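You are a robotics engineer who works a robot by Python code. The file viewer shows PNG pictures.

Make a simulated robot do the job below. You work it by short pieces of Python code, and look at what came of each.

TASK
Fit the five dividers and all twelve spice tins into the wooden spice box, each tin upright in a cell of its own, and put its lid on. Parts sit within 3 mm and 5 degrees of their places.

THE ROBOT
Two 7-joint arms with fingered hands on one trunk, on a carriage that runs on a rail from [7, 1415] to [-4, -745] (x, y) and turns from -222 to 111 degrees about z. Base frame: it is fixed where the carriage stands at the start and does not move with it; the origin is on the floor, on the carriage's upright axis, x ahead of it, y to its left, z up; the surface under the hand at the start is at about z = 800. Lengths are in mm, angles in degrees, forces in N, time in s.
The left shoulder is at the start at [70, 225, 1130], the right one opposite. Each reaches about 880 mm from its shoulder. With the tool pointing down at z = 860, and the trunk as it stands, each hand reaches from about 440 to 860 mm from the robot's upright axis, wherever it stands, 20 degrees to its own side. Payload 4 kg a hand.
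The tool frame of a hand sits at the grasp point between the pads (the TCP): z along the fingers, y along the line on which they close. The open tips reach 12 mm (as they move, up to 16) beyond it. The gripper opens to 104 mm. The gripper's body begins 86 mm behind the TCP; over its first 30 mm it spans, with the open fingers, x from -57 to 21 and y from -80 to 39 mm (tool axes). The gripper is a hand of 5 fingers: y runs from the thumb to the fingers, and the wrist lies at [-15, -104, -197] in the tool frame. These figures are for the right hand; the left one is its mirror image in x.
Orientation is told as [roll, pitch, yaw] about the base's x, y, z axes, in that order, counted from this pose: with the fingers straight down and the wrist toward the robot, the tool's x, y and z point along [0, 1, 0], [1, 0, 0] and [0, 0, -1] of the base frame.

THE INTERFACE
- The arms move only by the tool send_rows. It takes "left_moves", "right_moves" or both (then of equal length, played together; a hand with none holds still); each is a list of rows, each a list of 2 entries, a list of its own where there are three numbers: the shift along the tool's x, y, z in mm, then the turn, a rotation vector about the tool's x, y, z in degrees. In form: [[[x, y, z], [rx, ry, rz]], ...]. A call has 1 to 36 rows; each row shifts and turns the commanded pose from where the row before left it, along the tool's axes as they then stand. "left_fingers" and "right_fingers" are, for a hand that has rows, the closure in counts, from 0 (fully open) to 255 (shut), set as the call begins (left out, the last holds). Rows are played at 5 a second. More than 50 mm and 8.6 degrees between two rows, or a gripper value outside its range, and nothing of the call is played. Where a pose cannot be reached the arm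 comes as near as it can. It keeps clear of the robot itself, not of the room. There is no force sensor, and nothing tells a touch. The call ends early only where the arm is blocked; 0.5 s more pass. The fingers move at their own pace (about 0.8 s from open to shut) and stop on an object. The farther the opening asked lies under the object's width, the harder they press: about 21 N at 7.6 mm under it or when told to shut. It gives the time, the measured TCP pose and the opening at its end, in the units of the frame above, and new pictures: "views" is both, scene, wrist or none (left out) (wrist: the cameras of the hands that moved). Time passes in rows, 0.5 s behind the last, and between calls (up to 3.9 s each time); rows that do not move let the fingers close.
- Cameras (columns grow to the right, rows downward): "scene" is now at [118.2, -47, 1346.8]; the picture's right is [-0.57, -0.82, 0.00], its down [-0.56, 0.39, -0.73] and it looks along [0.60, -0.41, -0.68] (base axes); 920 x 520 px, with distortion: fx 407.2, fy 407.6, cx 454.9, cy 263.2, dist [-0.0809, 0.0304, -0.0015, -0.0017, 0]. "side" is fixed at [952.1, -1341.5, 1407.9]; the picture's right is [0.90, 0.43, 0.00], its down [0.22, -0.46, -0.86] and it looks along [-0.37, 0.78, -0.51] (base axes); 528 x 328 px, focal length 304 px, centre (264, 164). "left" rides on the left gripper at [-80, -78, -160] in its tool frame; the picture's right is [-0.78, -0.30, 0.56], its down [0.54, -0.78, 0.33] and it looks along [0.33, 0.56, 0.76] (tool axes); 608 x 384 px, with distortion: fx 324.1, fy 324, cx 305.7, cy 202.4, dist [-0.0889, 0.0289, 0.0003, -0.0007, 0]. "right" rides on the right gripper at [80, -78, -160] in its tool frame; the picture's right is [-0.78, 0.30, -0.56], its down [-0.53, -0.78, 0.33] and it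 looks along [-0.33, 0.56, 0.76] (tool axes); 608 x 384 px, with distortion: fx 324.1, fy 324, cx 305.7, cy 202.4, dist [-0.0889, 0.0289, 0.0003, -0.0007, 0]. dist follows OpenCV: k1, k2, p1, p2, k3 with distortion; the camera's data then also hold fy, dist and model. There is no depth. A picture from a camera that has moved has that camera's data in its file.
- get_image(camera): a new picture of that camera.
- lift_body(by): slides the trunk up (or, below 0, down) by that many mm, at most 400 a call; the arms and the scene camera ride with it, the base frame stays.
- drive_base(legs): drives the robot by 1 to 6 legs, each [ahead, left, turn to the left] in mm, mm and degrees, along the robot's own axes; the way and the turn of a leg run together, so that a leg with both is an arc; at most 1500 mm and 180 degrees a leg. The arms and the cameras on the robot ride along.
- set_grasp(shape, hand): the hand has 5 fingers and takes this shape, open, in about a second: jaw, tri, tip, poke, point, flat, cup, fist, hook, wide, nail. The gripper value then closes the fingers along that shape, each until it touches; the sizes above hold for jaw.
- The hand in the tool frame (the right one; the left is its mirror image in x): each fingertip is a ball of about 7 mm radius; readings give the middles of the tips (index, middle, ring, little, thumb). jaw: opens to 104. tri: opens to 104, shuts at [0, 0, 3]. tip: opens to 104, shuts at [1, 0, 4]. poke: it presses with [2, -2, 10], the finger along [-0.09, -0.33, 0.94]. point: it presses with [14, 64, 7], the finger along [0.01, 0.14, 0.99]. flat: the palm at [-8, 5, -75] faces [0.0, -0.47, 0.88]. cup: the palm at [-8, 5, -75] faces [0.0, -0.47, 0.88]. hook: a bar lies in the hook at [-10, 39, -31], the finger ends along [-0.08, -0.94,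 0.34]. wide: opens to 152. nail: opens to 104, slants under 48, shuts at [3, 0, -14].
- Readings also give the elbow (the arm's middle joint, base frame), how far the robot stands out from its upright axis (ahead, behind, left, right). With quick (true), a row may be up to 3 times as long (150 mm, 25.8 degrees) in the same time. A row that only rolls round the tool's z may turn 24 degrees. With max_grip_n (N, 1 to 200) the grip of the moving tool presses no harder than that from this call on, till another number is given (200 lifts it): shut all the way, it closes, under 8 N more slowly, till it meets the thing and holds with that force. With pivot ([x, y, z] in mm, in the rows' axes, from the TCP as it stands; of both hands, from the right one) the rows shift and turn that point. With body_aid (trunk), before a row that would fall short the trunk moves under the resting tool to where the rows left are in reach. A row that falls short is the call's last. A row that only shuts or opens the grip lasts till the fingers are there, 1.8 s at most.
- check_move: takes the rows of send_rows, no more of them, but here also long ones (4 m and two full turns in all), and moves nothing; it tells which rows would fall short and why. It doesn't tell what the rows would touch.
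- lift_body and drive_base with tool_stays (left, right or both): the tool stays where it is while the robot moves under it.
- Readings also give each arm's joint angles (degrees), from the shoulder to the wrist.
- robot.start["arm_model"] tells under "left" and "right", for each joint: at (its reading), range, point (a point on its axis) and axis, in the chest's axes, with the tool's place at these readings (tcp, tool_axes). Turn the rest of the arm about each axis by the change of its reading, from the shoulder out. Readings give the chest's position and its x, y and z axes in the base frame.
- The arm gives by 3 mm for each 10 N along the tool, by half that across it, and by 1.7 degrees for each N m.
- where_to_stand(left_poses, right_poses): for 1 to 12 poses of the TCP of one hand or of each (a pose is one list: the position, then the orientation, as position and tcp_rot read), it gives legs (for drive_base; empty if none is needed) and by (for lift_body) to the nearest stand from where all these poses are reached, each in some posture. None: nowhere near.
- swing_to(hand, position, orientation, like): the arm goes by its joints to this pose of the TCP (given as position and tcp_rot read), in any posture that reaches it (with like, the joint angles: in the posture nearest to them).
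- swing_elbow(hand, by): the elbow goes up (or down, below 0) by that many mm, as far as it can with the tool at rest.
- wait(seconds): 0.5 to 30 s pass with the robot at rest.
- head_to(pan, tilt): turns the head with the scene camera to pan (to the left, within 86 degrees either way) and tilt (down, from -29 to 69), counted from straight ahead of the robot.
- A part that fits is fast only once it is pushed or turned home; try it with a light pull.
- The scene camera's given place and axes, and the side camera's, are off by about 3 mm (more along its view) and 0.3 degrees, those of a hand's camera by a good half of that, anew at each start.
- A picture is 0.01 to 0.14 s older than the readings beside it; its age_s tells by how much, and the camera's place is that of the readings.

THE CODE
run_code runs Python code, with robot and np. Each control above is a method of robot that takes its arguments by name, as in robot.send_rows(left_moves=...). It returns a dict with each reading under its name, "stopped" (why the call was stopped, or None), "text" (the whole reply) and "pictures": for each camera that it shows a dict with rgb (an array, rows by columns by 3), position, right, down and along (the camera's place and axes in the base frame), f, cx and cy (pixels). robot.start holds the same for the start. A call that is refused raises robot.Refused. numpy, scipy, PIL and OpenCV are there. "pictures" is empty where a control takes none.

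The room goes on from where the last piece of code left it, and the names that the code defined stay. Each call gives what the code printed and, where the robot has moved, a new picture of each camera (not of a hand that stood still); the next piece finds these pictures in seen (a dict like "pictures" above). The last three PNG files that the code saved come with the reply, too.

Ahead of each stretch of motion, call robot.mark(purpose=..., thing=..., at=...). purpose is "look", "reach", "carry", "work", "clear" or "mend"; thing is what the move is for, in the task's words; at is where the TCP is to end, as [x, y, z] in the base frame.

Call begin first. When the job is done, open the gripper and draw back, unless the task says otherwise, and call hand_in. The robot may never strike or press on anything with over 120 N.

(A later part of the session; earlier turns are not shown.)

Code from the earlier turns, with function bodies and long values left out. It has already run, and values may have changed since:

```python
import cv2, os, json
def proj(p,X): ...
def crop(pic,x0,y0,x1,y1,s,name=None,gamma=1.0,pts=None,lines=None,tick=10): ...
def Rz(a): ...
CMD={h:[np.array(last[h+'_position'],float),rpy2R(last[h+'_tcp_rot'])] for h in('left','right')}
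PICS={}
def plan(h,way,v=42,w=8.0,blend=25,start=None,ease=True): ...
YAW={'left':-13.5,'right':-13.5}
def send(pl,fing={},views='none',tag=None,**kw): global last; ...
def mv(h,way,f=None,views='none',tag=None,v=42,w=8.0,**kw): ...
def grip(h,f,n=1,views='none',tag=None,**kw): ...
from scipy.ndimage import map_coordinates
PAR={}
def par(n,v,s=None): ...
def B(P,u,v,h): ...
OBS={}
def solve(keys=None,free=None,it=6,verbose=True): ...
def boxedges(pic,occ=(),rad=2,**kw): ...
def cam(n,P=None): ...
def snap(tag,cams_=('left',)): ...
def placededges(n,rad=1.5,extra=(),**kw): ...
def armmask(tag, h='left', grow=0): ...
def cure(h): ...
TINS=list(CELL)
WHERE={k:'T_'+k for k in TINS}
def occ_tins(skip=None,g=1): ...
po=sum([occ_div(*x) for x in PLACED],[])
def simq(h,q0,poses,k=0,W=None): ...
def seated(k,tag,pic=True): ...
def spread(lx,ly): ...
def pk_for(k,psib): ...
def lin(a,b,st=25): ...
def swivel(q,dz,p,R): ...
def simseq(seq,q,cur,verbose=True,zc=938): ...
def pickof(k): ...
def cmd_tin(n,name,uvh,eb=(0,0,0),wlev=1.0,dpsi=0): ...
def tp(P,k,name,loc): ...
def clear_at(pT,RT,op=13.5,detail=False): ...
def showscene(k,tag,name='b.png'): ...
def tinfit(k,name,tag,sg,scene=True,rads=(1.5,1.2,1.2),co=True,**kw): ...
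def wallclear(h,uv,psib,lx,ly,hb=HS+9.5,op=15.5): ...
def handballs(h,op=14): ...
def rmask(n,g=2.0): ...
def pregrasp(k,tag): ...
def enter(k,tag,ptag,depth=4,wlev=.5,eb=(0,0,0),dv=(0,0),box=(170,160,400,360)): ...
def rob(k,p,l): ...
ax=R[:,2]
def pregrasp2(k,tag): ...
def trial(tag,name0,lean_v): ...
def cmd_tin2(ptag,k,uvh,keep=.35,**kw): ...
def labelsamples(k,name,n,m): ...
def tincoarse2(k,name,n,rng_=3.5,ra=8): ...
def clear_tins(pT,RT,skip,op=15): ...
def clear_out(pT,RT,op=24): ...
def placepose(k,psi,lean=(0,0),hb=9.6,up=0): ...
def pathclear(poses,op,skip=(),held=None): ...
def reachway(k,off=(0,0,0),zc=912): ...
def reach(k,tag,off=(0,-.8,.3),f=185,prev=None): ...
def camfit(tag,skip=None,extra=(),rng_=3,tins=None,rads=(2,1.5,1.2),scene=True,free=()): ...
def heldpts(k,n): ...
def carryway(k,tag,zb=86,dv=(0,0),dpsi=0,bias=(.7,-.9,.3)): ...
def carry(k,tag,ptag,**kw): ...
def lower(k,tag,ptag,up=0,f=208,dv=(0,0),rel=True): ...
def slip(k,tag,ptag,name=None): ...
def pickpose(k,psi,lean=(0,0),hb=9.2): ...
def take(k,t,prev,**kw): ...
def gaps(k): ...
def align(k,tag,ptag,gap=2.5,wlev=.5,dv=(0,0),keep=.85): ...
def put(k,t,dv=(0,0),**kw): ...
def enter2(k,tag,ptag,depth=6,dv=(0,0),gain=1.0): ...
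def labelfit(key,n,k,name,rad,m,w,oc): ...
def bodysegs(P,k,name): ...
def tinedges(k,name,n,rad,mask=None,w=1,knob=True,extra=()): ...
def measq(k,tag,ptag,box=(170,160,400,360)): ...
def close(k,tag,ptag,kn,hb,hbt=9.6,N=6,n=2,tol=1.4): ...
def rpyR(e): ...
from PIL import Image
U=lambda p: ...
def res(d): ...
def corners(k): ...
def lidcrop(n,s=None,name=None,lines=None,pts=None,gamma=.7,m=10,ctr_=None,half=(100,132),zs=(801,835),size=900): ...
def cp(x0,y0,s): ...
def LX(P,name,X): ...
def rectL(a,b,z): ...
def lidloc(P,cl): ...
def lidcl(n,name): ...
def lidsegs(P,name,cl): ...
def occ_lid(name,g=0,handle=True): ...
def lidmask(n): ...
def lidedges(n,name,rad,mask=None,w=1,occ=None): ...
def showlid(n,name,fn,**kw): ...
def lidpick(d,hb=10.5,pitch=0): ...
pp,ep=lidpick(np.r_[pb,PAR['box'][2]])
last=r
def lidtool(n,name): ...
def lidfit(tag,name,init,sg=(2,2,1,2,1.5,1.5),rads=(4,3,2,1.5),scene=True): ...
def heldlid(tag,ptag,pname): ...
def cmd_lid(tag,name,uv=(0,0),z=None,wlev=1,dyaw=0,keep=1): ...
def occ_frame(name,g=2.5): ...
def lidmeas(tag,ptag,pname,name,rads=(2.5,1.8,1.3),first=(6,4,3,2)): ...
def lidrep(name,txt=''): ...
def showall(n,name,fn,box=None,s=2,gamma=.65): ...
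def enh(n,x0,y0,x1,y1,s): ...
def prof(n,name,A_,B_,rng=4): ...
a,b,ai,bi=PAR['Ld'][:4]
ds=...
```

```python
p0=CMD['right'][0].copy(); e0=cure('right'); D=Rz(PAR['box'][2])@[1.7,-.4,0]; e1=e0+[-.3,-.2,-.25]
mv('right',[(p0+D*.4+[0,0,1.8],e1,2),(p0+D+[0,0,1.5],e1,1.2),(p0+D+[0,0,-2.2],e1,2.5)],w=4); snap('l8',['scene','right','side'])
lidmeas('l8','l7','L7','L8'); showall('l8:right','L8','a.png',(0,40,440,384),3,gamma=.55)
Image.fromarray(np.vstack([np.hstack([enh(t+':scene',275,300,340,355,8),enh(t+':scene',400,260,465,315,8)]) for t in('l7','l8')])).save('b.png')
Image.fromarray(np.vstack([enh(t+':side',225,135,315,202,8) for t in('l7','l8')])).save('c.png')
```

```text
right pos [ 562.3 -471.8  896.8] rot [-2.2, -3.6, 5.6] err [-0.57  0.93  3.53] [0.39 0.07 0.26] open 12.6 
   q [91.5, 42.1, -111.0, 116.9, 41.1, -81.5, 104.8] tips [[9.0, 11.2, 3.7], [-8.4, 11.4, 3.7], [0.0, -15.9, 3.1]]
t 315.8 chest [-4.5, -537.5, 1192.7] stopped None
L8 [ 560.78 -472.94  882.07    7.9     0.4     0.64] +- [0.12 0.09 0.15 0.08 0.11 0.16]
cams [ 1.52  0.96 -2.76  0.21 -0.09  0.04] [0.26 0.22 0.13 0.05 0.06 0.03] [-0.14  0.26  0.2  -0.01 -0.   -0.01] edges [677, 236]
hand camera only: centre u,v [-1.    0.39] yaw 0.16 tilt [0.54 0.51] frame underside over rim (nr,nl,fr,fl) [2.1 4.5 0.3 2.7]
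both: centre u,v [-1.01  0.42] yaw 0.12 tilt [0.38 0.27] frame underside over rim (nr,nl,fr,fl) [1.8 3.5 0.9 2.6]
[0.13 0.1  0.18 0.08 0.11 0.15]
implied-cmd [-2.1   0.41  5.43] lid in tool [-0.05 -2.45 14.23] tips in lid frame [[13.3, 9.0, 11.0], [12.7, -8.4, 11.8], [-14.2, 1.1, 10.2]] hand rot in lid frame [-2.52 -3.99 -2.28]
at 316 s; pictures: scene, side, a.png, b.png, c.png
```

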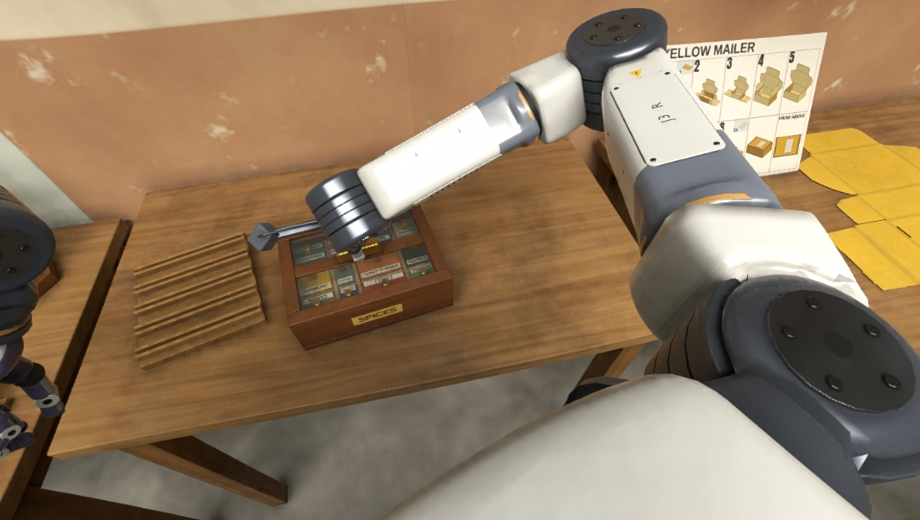

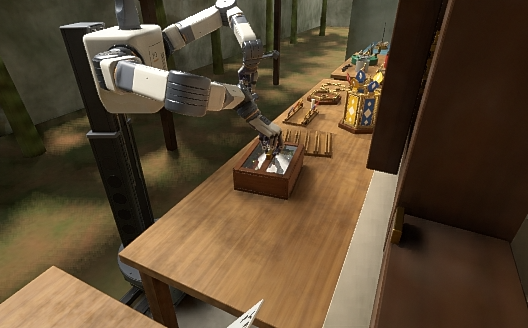

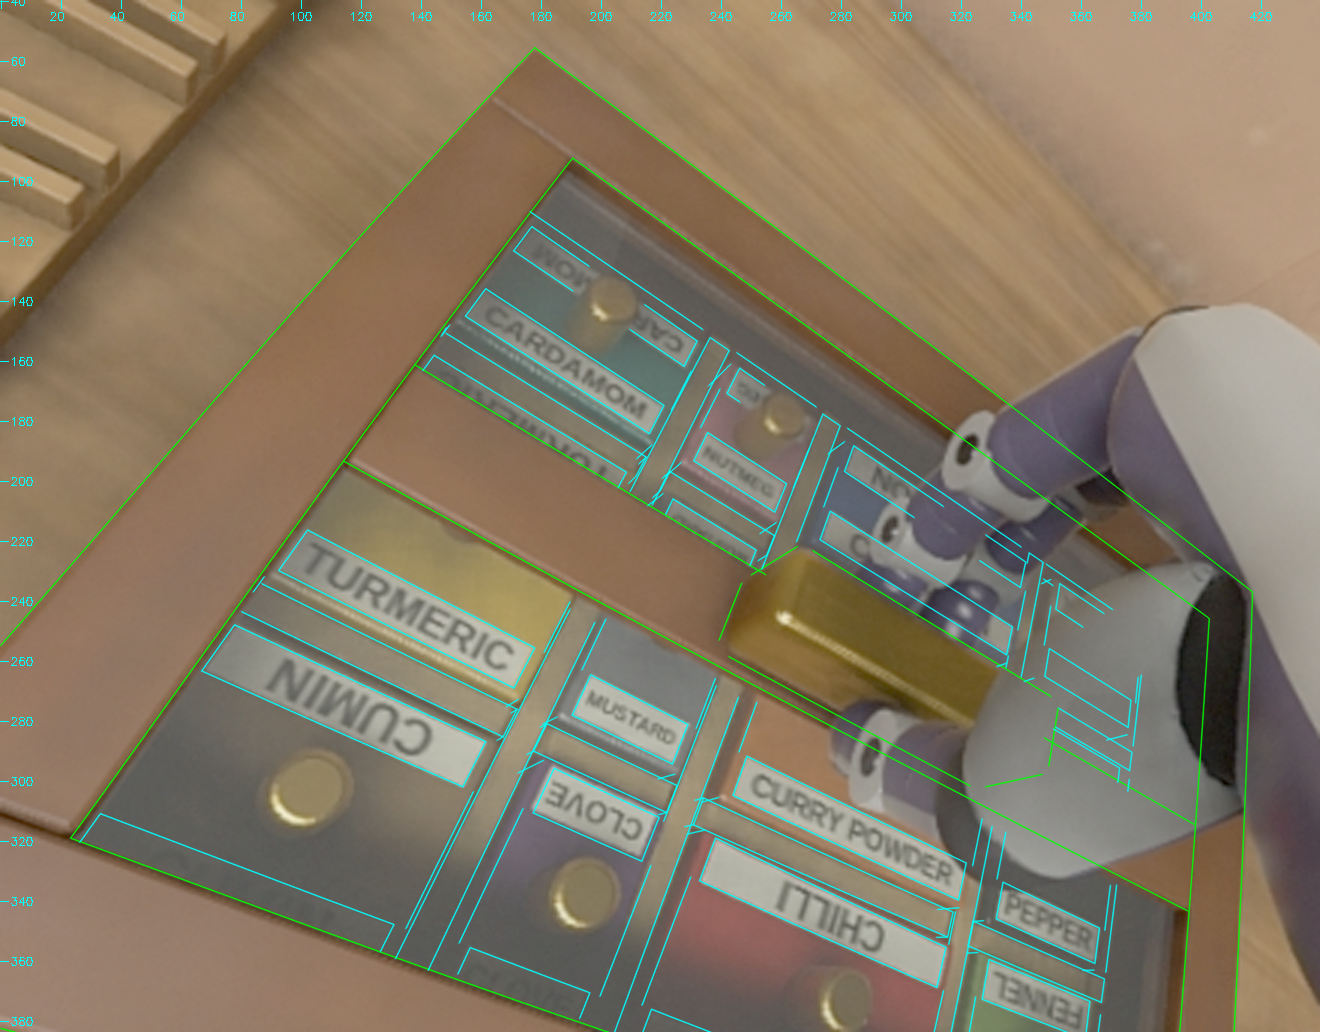

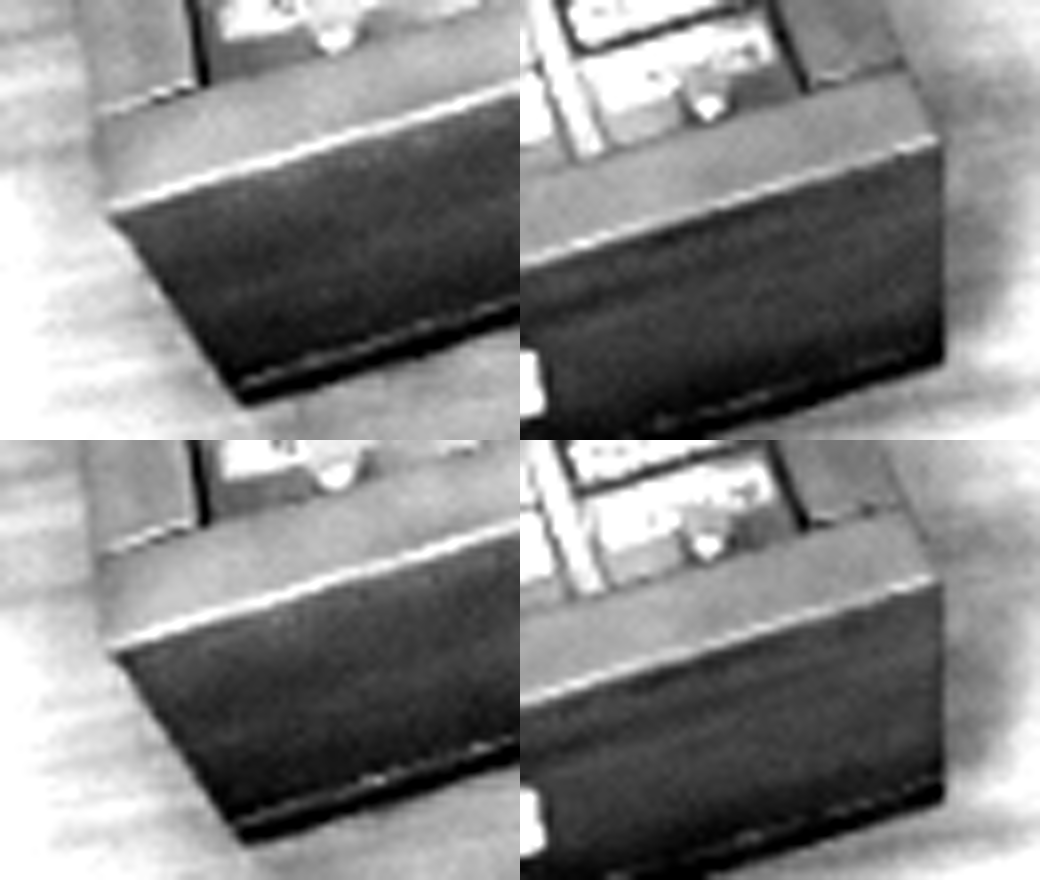

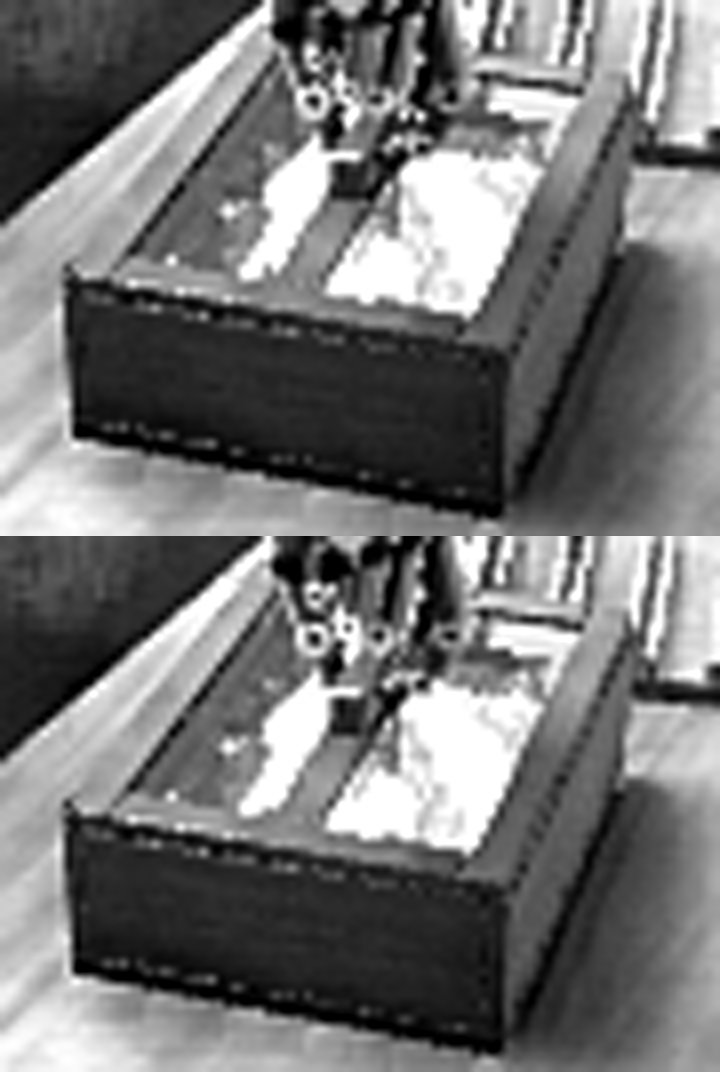

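```python
robot.mark(purpose='mend',thing='lid',at=pp.round(1).tolist())
p0=CMD['right'][0].copy(); e0=cure('right')
mv('right',[(p0+[0,0,5.6],e0,3)],w=4); snap('l9',['scene','right','side'])
lidmeas('l9','l8','L8','L9',first=(3,2.5,2)); showall('l9:right','L9','a.png',(0,40,440,384),3,gamma=.55)
Image.fromarray(np.vstack([np.hstack([enh(t+':scene',275,300,340,355,8),enh(t+':scene',400,260,465,315,8)]) for t in('l8','l9')])).save('b.png')
Image.fromarray(np.vstack([enh(t+':side',225,135,315,202,8) for t in('l8','l9')])).save('c.png')
```

```text
right pos [ 563.1 -472.8  899.1] rot [-2.4, -3.4, 5.7] err [ 0.23 -0.07  0.23] [0.17 0.25 0.34] open 12.1 
   q [91.7, 42.2, -110.8, 117.1, 41.5, -81.8, 104.5] tips [[8.4, 12.0, 5.0], [-8.6, 13.4, 3.3], [0.0, -15.9, 3.1]]
t 316.7 chest [-3.0, -539.3, 1192.6] stopped None
L9 [ 561.34 -473.28  884.32    7.88    0.36    0.59] +- [0.11 0.09 0.15 0.08 0.11 0.16]
cams [ 0.33  1.26 -1.13  0.17 -0.16  0.09] [0.25 0.22 0.13 0.05 0.06 0.03] [-0.1   0.32  0.21 -0.02 -0.   -0.  ] edges [686, 253]
hand camera only: centre u,v [-0.23  0.25] yaw 0.09 tilt [0.57 0.5 ] frame underside over rim (nr,nl,fr,fl) [2.1 4.6 0.4 2.9]
both: centre u,v [-0.23  0.26] yaw 0.05 tilt [0.41 0.24] frame underside over rim (nr,nl,fr,fl) [1.7 3.5 0.9 2.7]
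[0.12 0.1  0.18 0.08 0.11 0.14]
implied-cmd [-1.36  0.2   0.76] lid in tool [ 0.14 -2.39 15.12] tips in lid frame [[14.0, 8.2, 10.7], [14.6, -8.8, 13.2], [-14.2, 1.0, 11.1]] hand rot in lid frame [-2.61 -3.8  -2.2 ]
at 317 s; pictures: scene, side, a.png, b.png, c.png
```

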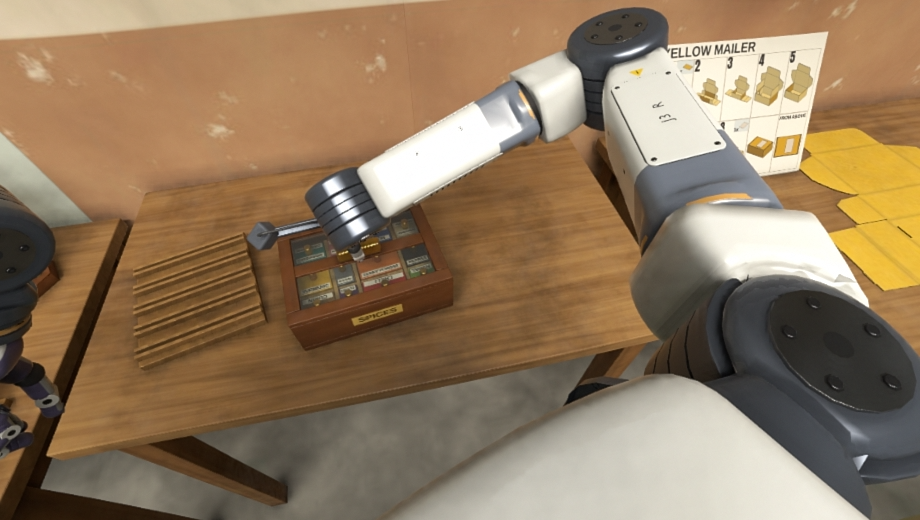

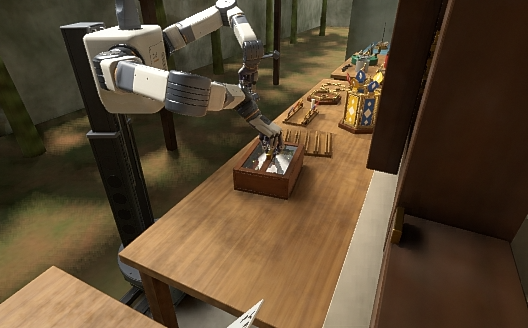

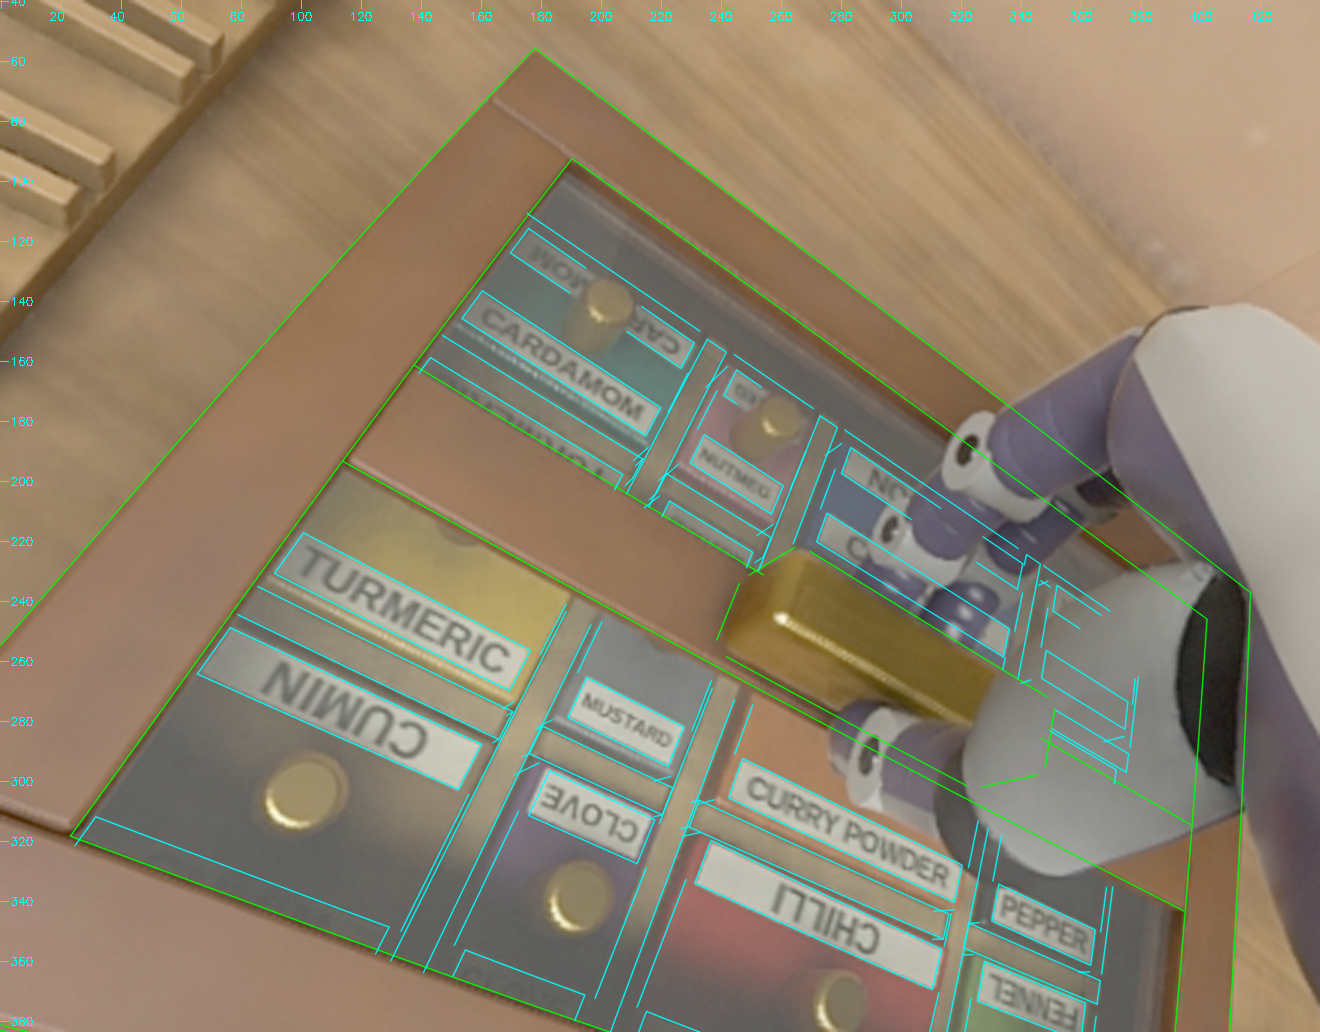

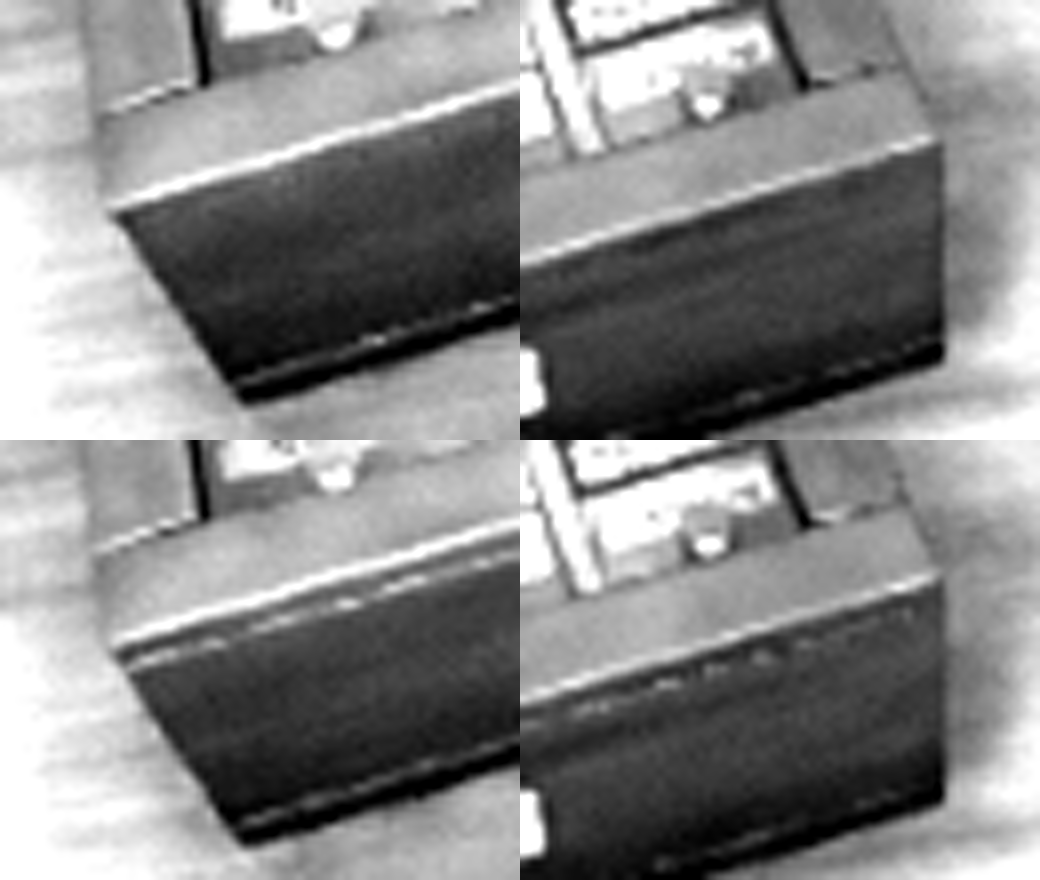

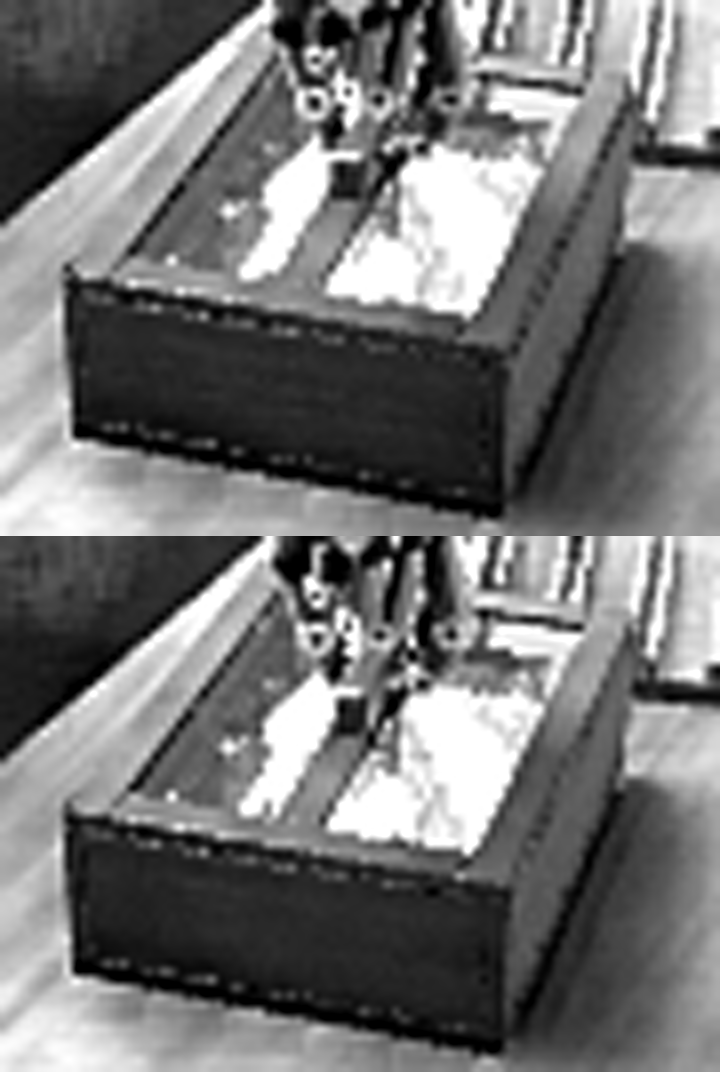

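```python
hs=np.arange(64,96,.25)
def faceprof(n,v0,v1,u=-95.65):
    c=cam(n); X=np.array([[B(PAR,u,v,h) for v in np.linspace(v0,v1,60)] for h in hs]); uv=proj(c,X.reshape(-1,3))
    return map_coordinates(c['rgb'].astype(float).mean(2),[uv[:,1],uv[:,0]],order=3).reshape(len(hs),-1).mean(1)
W=Image.new('RGB',(1000,1000),'white'); im=np.array(W)
cols={'l1':(0,0,0),'l5':(160,0,160),'l6':(0,150,0),'l7':(255,0,0),'l9':(0,0,255)}
for i,(v0,v1) in enumerate([(70,122),(10,62),(-62,-10),(-122,-70)]):
    for t,col in cols.items():
        g=faceprof(t+':scene',v0,v1); P_=np.c_[(hs-64)*30+20,250*(i+1)-(g-35)*3.8-10]; cv2.polylines(im,[P_.astype(np.int32)],False,col,1,cv2.LINE_AA)
        pk=[(float(hs[j]),round(g[j])) for j in range(1,len(hs)-1) if g[j]>g[j-1] and g[j]>=g[j+1]]; print((v0,v1),t,pk)
for h in range(64,96,2): cv2.line(im,((h-64)*30+20,0),((h-64)*30+20,1000),(220,220,220),1); cv2.putText(im,str(h),((h-64)*30+10,12),0,.4,(0,0,0),1)
Image.fromarray(im).save('a.png')
c=cam('l9:scene')
for v in(96,-96):
    q0=proj(c,B(PAR,-95.65,v,80))[0]; print(v,'px/mm h',(proj(c,B(PAR,-95.65,v,81))[0]-q0).round(3),'u',(proj(c,B(PAR,-94.65,v,80))[0]-q0).round(3),'v',(proj(c,B(PAR,-95.65,v+1,80))[0]-q0).round(3))
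```

```text
(70, 122) l1 [(68.0, 51), (75.75, 77), (87.5, 84), (95.5, 57)]
(70, 122) l5 [(75.0, 63)]
(70, 122) l6 [(69.0, 50), (75.0, 63), (85.5, 86), (92.5, 73)]
(70, 122) l7 [(76.5, 55), (83.5, 84), (91.0, 72)]
(70, 122) l9 [(69.25, 51), (75.5, 66), (85.0, 86), (91.75, 72), (95.0, 72)]
(10, 62) l1 [(76.0, 82), (88.5, 120)]
(10, 62) l5 [(74.75, 66), (90.25, 57)]
(10, 62) l6 [(74.75, 66), (86.0, 86)]
(10, 62) l7 [(74.75, 57), (83.5, 85)]
(10, 62) l9 [(75.0, 67), (84.75, 86)]
(-62, -10) l1 [(76.25, 77), (88.25, 128)]
(-62, -10) l5 [(74.5, 59)]
(-62, -10) l6 [(74.25, 59), (86.75, 84), (92.5, 73)]
(-62, -10) l7 [(72.5, 53), (83.75, 83), (89.5, 72)]
(-62, -10) l9 [(74.5, 60), (85.0, 83), (91.25, 72)]
(-122, -70) l1 [(68.5, 53), (76.25, 71), (82.0, 67), (88.75, 92)]
(-122, -70) l5 [(68.5, 53), (74.25, 58), (82.0, 43)]
(-122, -70) l6 [(73.25, 55), (87.5, 80), (94.75, 72)]
(-122, -70) l7 [(69.75, 53), (84.0, 78)]
(-122, -70) l9 [(74.25, 56), (85.0, 78)]
96 px/mm h [-0.2  -0.34] u [-0.1  -0.56] v [-0.68  0.2 ]
-96 px/mm h [-0.03 -0.37] u [-0.21 -0.5 ] v [-0.62  0.18]
at 317 s; pictures: a.png
```

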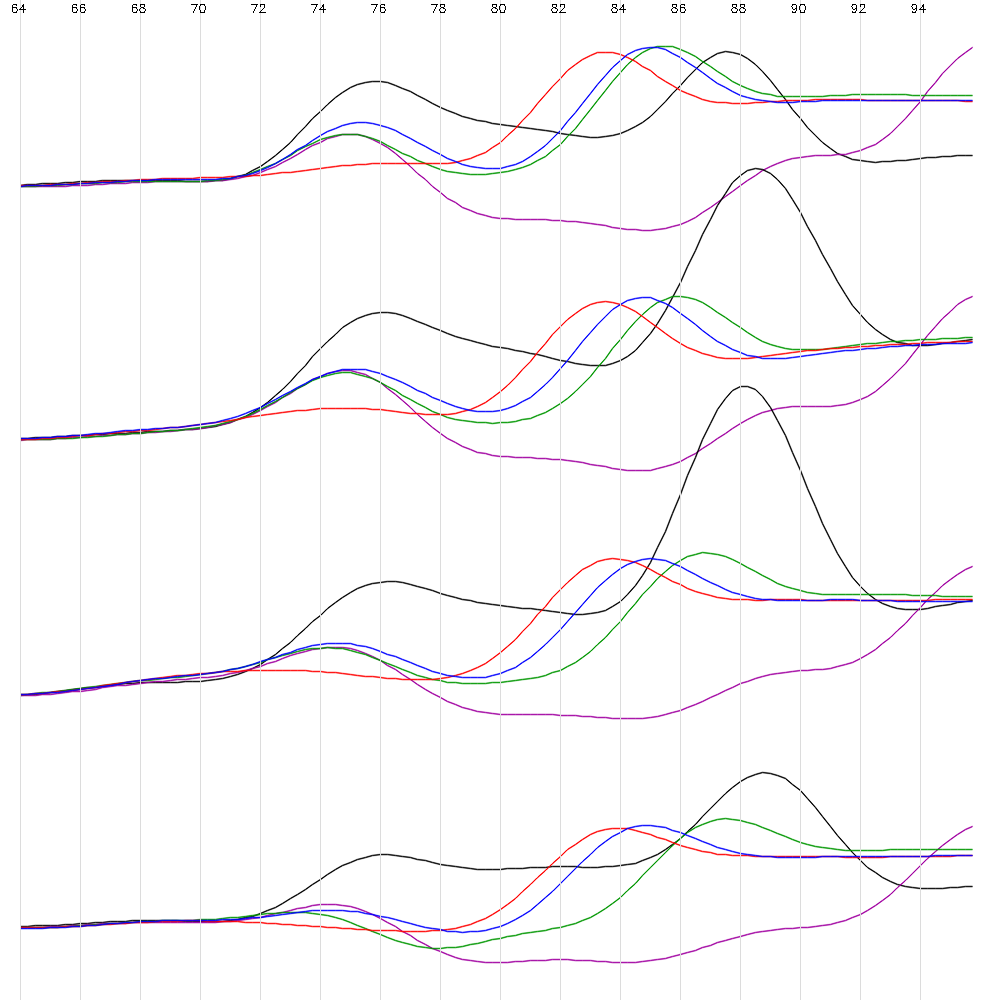

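```python
robot.mark(purpose='work',thing='lid',at=pp.round(1).tolist())
p0=CMD['right'][0].copy(); e0=cure('right')
mv('right',[(p0+[.1,-.1,-7.5],e0,3)],w=4); snap('lA',['scene','right','side'])
lidmeas('lA','l9','L9','LA',first=(3,2.5,2))
for (v0,v1) in [(70,122),(10,62),(-62,-10),(-122,-70)]:
    for t in('l9','lA'):
        g=faceprof(t+':scene',v0,v1); print((v0,v1),t,[(float(hs[j]),round(g[j])) for j in range(1,len(hs)-1) if g[j]>g[j-1] and g[j]>=g[j+1]])
Image.fromarray(np.vstack([np.hstack([enh(t+':scene',275,300,340,355,8),enh(t+':scene',400,260,465,315,8)]) for t in('l9','lA')])).save('b.png')
Image.fromarray(np.vstack([enh(t+':side',225,135,315,202,8) for t in('l9','lA')])).save('c.png')
```

```text
right pos [ 563.2 -472.1  898.5] rot [-2.5, -3.9, 5.3] err [0.23 0.73 7.13] [ 0.12 -0.26 -0.06] open 12.2 
   q [91.2, 42.0, -110.8, 116.8, 40.8, -82.1, 105.0] tips [[8.4, 12.0, 5.0], [-8.6, 13.4, 3.3], [0.0, -15.9, 3.1]]
t 317.8 chest [-3.8, -538.4, 1192.3] stopped None
LA [ 561.65 -472.94  881.83    7.37   -0.11    0.22] +- [0.12 0.09 0.15 0.08 0.11 0.15]
cams [ 1.88  1.08 -2.49  0.33 -0.18 -0.03] [0.26 0.22 0.13 0.05 0.06 0.03] [-0.13  0.19  0.05 -0.01 -0.   -0.01] edges [655, 240]
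hand camera only: centre u,v [0.35 0.15] yaw -0.22 tilt [0.08 0.07] frame underside over rim (nr,nl,fr,fl) [2.  2.4 1.8 2.2]
both: centre u,v [0.4  0.07] yaw -0.16 tilt [0.2  0.23] frame underside over rim (nr,nl,fr,fl) [2.1 3.  1.4 2.3]
[0.12 0.1  0.18 0.08 0.11 0.14]
implied-cmd [-0.97  0.31  7.09] lid in tool [ 0.01 -2.3  13.96] tips in lid frame [[13.9, 8.2, 9.6], [14.5, -8.7, 12.2], [-14.3, 1.0, 9.8]] hand rot in lid frame [-2.46 -4.25 -2.18]
(70, 122) l9 [(69.25, 51), (75.5, 66), (85.0, 86), (91.75, 72), (95.0, 72)]
(70, 122) lA [(75.0, 64), (86.0, 86), (93.0, 72)]
(10, 62) l9 [(75.0, 67), (84.75, 86)]
(10, 62) lA [(75.25, 68), (85.75, 85)]
(-62, -10) l9 [(74.5, 60), (85.0, 83), (91.25, 72)]
(-62, -10) lA [(75.0, 63), (85.75, 83), (91.75, 72)]
(-122, -70) l9 [(74.25, 56), (85.0, 78)]
(-122, -70) lA [(74.75, 60), (85.5, 78)]
at 318 s; pictures: scene, side, b.png, c.png
```

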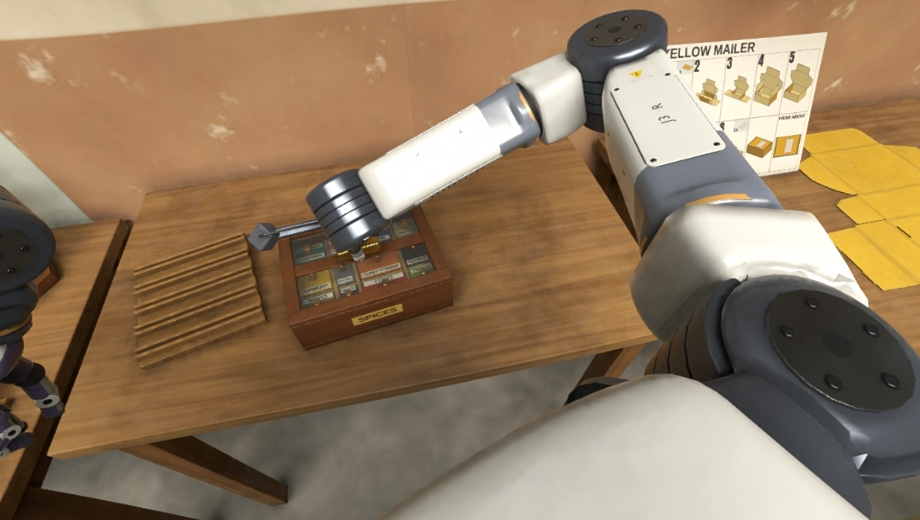

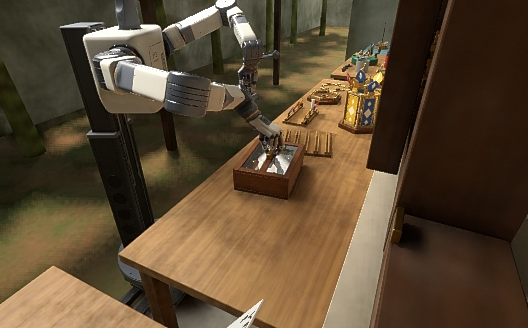

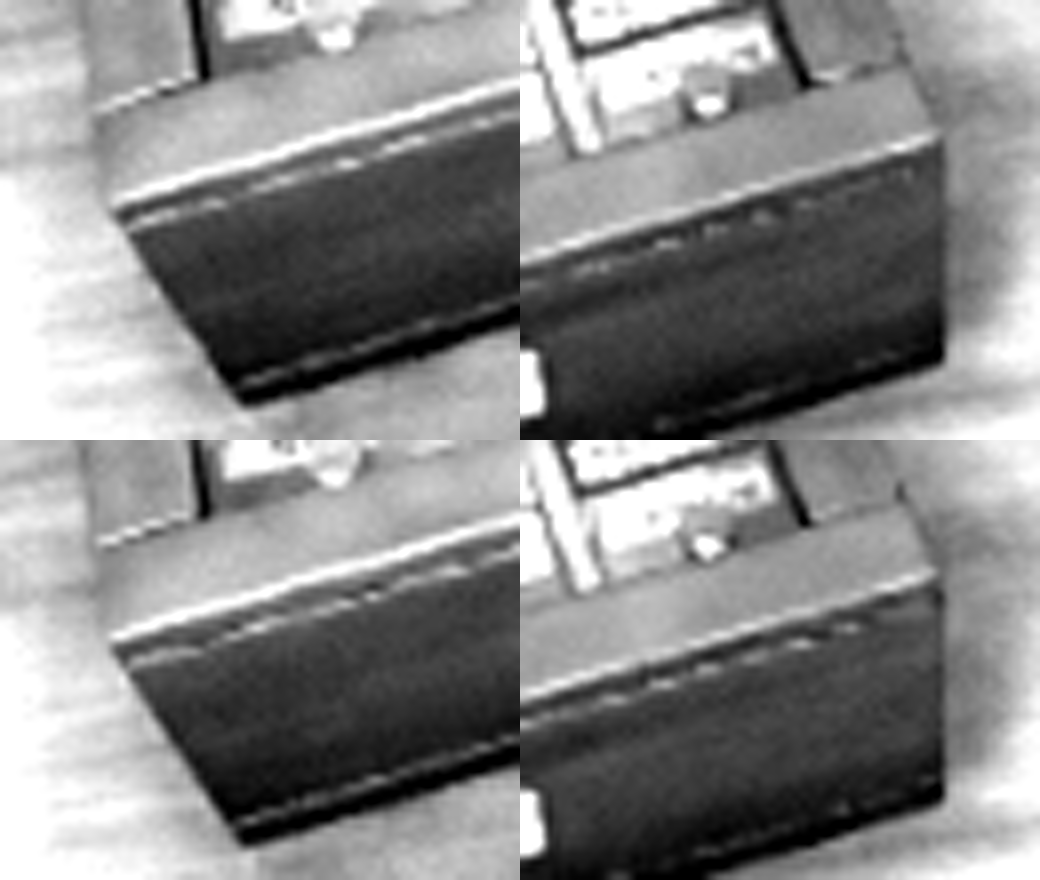

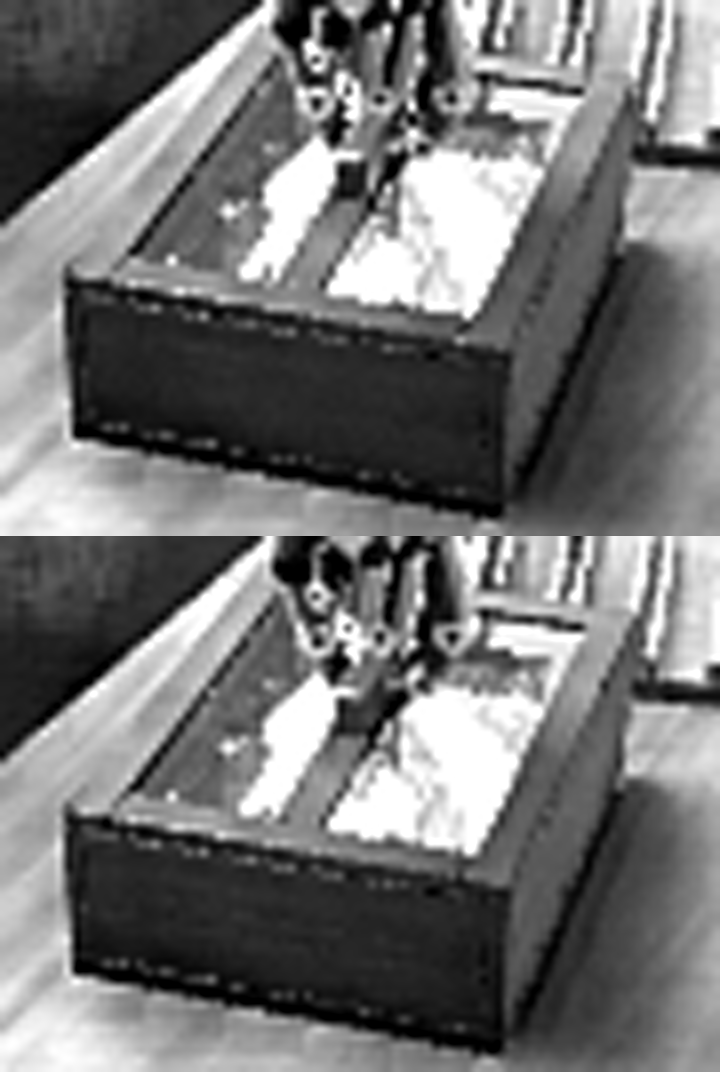

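```python
p0=CMD['right'][0].copy(); e0=cure('right'); pe=np.array([530,-720,985.]); ee=np.array([0,0,15.])
pa=p0+[0,0,5.6]
way=[(pa+[0,0,30],e0,14),(pa+[-4,-25,75],e0*.6+ee*.4,34),(pe,ee,42)]
pl=plan('right',way,start=(pa,CMD['right'][1])); o=simq('right',last['right_joint angles'],pl[0]); print(len(pl[0]),min(x[2] for x in o),o[-1][0].round(0),o[-1][3].round(0))
assert min(x[2] for x in o)>5
robot.mark(purpose='clear',thing='lid',at=pe.tolist())
mv('right',[(pa,e0,4)],w=4)
grip('right',165)
snap('lB',['scene','right']); print(last['right_opening'])
```

```text
11 6.398345962198789 [ 107.  101. -107.  137.   59.  -68.   52.] [  266. -1035.  1171.]
right pos [ 562.9 -471.9  899.6] rot [-2.5, -3.6, 5.3] err [-0.07  0.93  2.63] [ 0.09  0.04 -0.06] open 12.2 
   q [91.4, 42.0, -110.6, 116.8, 41.4, -82.4, 104.7] tips [[8.4, 12.0, 5.0], [-8.6, 13.4, 3.3], [0.0, -15.9, 3.1]]
t 318.5 chest [-2.9, -538.9, 1191.9] stopped None
right pos [ 563.  -472.5  896.2] rot [-2.8, -3.6, 5.2] err [ 0.03  0.33 -0.77] [-0.21  0.01 -0.18] open 37.7 
   q [91.1, 41.9, -110.6, 116.7, 41.1, -82.4, 104.9] tips [[9.0, 26.2, 4.1], [-7.9, 25.9, 4.0], [-0.3, -26.4, 3.2]]
t 320.7 chest [-3.0, -539.1, 1192.0] stopped None
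37.7
at 321 s; pictures: scene, right, side
```

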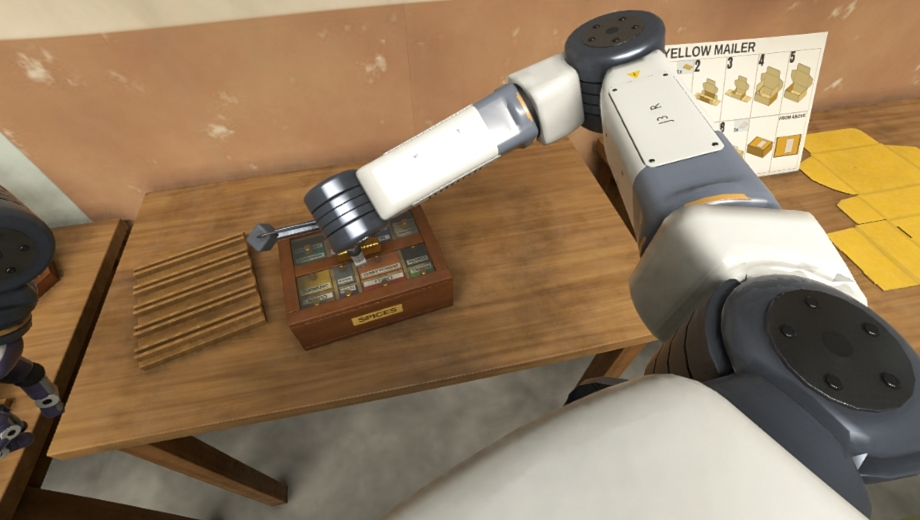

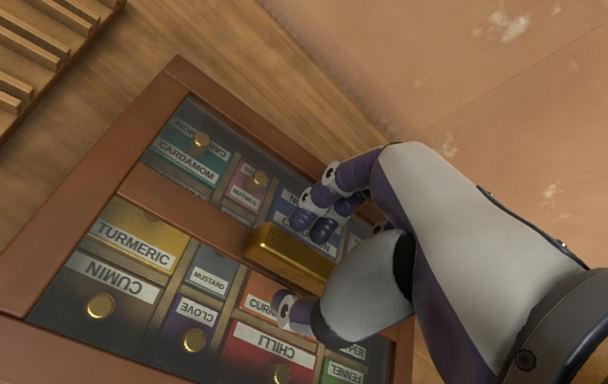

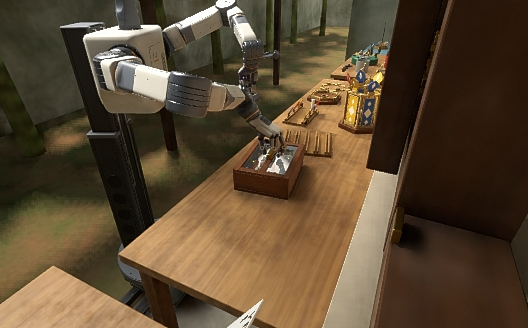

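```python
p0=CMD['right'][0].copy(); e0=cure('right'); pe=np.array([570,-720,960.]); ee=np.array([0,0,55.])
robot.mark(purpose='clear',thing='lid',at=pe.tolist())
pa=p0+[0,0,36]
pl=plan('right',[(pa+[0,-20,24],e0*.85+ee*.15,30),(pe,ee,42)],start=(pa,CMD['right'][1])); o=simq('right',last['right_joint angles'],[(pa,CMD['right'][1])]+pl[0]); print(len(pl[0]),min(x[2] for x in o),o[-1][0].round(0),o[-1][3].round(0))
assert min(x[2] for x in o)>5
mv('right',[(pa,e0,18)])
send({'right':pl,'left':([(CMD['left'][0],CMD['left'][1])],YAW['left'])},{'right':0,'left':0})
snap('z1',['scene','right','side'])
```

```text
8 15.615005054576898 [ 107.   98. -112.  117.   93.  -50.  -12.] [  285. -1029.  1176.]
right pos [ 563.8 -471.7  933. ] rot [-2.8, -3.6, 5.2] err [0.83 1.13 0.03] [-0.21  0.01 -0.18] open 37.7 
   q [94.1, 42.9, -108.3, 118.2, 45.0, -84.4, 102.5] tips [[9.0, 26.2, 4.1], [-7.9, 25.9, 4.0], [-0.3, -26.4, 3.2]]
t 321.8 chest [-3.3, -538.6, 1195.6] stopped None
right pos [ 571.1 -722.1  958.7] rot [0.0, -0.1, 55.0] err [ 1.1 -2.1 -1.3] [ 0.08 -0.06 -0.  ] open 98.9 
   q [101.4, 97.1, -107.1, 116.3, 94.0, -49.0, -13.1] tips [[9.4, 58.1, 3.7], [-8.2, 58.7, 4.1], [-0.5, -58.7, 1.7]]
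left pos [ 318.3 -150.3  998.1] rot [0.2, 0.2, 129.0] err [-0.2  1.8  0.6] [-0.13  0.16  0.1 ] open 95.5 
   q [114.8, 30.5, -120.0, 109.6, -78.0, 104.7, -6.0] tips [[-9.1, 57.8, 2.8], [8.8, 58.8, 4.7], [-0.6, -59.3, 1.0]]
t 323.8 chest [-2.6, -538.4, 1191.5] stopped None
at 324 s; pictures: scene, right, left, side
```

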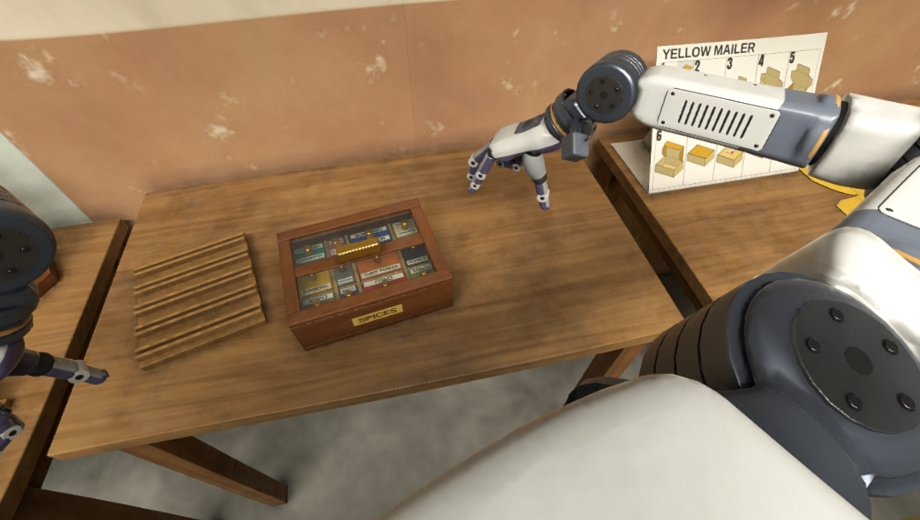

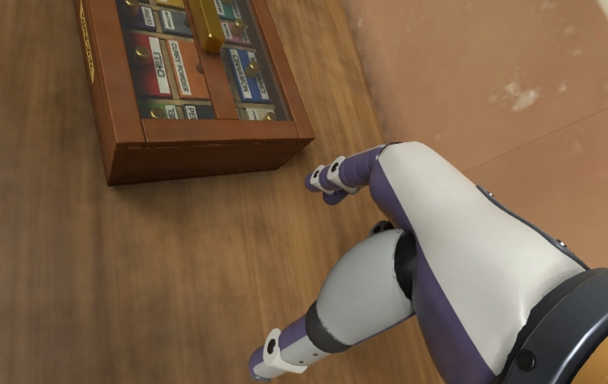

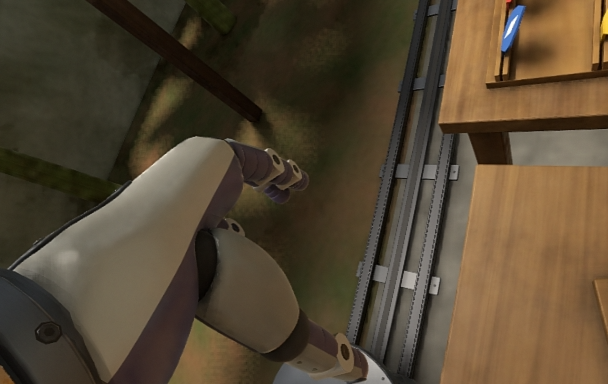

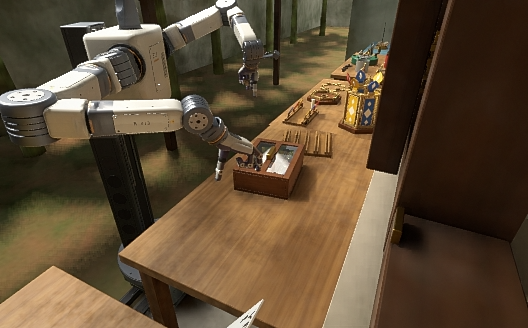

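```python
lidmeas_src=None
tag='z1'; n='z1:right'; s_='z1:scene'; cam(n); cam(s_); PAR['n_'+s_]=PAR['n_lA:scene'].copy(); name='LZ'; par(name,PAR['LA'],[2,2,2,2,2,2])
m=rmask(n,4); sm=armmask(tag,'right',5)
for rad in (3,2.2,1.6,1.3):
    of=occ_frame(name)
    for n_,mk,w in((n,m,1),(s_,sm,.6)):
        boxedges(n_,po+occ_tins(g=2)+of,rad,mask=mk,w=w); placededges(n_,rad,occ_tins(g=2)+of,mask=mk,w=w); lidedges(n_,name,rad,w=w)
        for k in TINS: tinedges(k,WHERE[k],n_,rad,mk,w*.5,knob=False,extra=of)
    solve([x for x in OBS if OBS[x]['pic'] in (n,s_)],free=[name,'n_'+n,'n_'+s_],it=3,verbose=False)
lidrep(name); print(PAR[name].round(2),PAR['n_'+n].round(2),PAR['n_'+s_].round(2))
for (v0,v1) in [(70,122),(10,62),(-62,-10),(-122,-70)]:
    g=faceprof(s_,v0,v1); print((v0,v1),[(float(hs[j]),round(g[j])) for j in range(1,len(hs)-1) if g[j]>g[j-1] and g[j]>=g[j+1]])
crop(cam(n),70,0,330,200,5,'a.png',gamma=.55,tick=20); crop(cam(s_),265,190,465,355,6,'b.png',gamma=.7,tick=20); showall(s_,name,'c.png',(265,190,465,355),6)
```

```text
centre u,v [ 0.44 -0.02] yaw -0.00 tilt [0.06 0.12] frame underside over rim (nr,nl,fr,fl) [1.9 2.1 1.5 1.7]
[ 560.77 -473.24  883.96    7.87    0.06    0.12] [-0.13  0.49 -0.03 -0.09  0.03  0.04] [ 0.03  0.59  0.48  0.02 -0.03 -0.01]
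(70, 122) [(69.0, 51), (75.0, 67), (85.75, 85), (94.0, 72)]
(10, 62) [(75.0, 70), (85.5, 86)]
(-62, -10) [(75.0, 66), (85.75, 87), (92.5, 77)]
(-122, -70) [(68.75, 56), (75.0, 63), (85.75, 85), (91.75, 78)]
at 324 s; pictures: a.png, b.png, c.png
```

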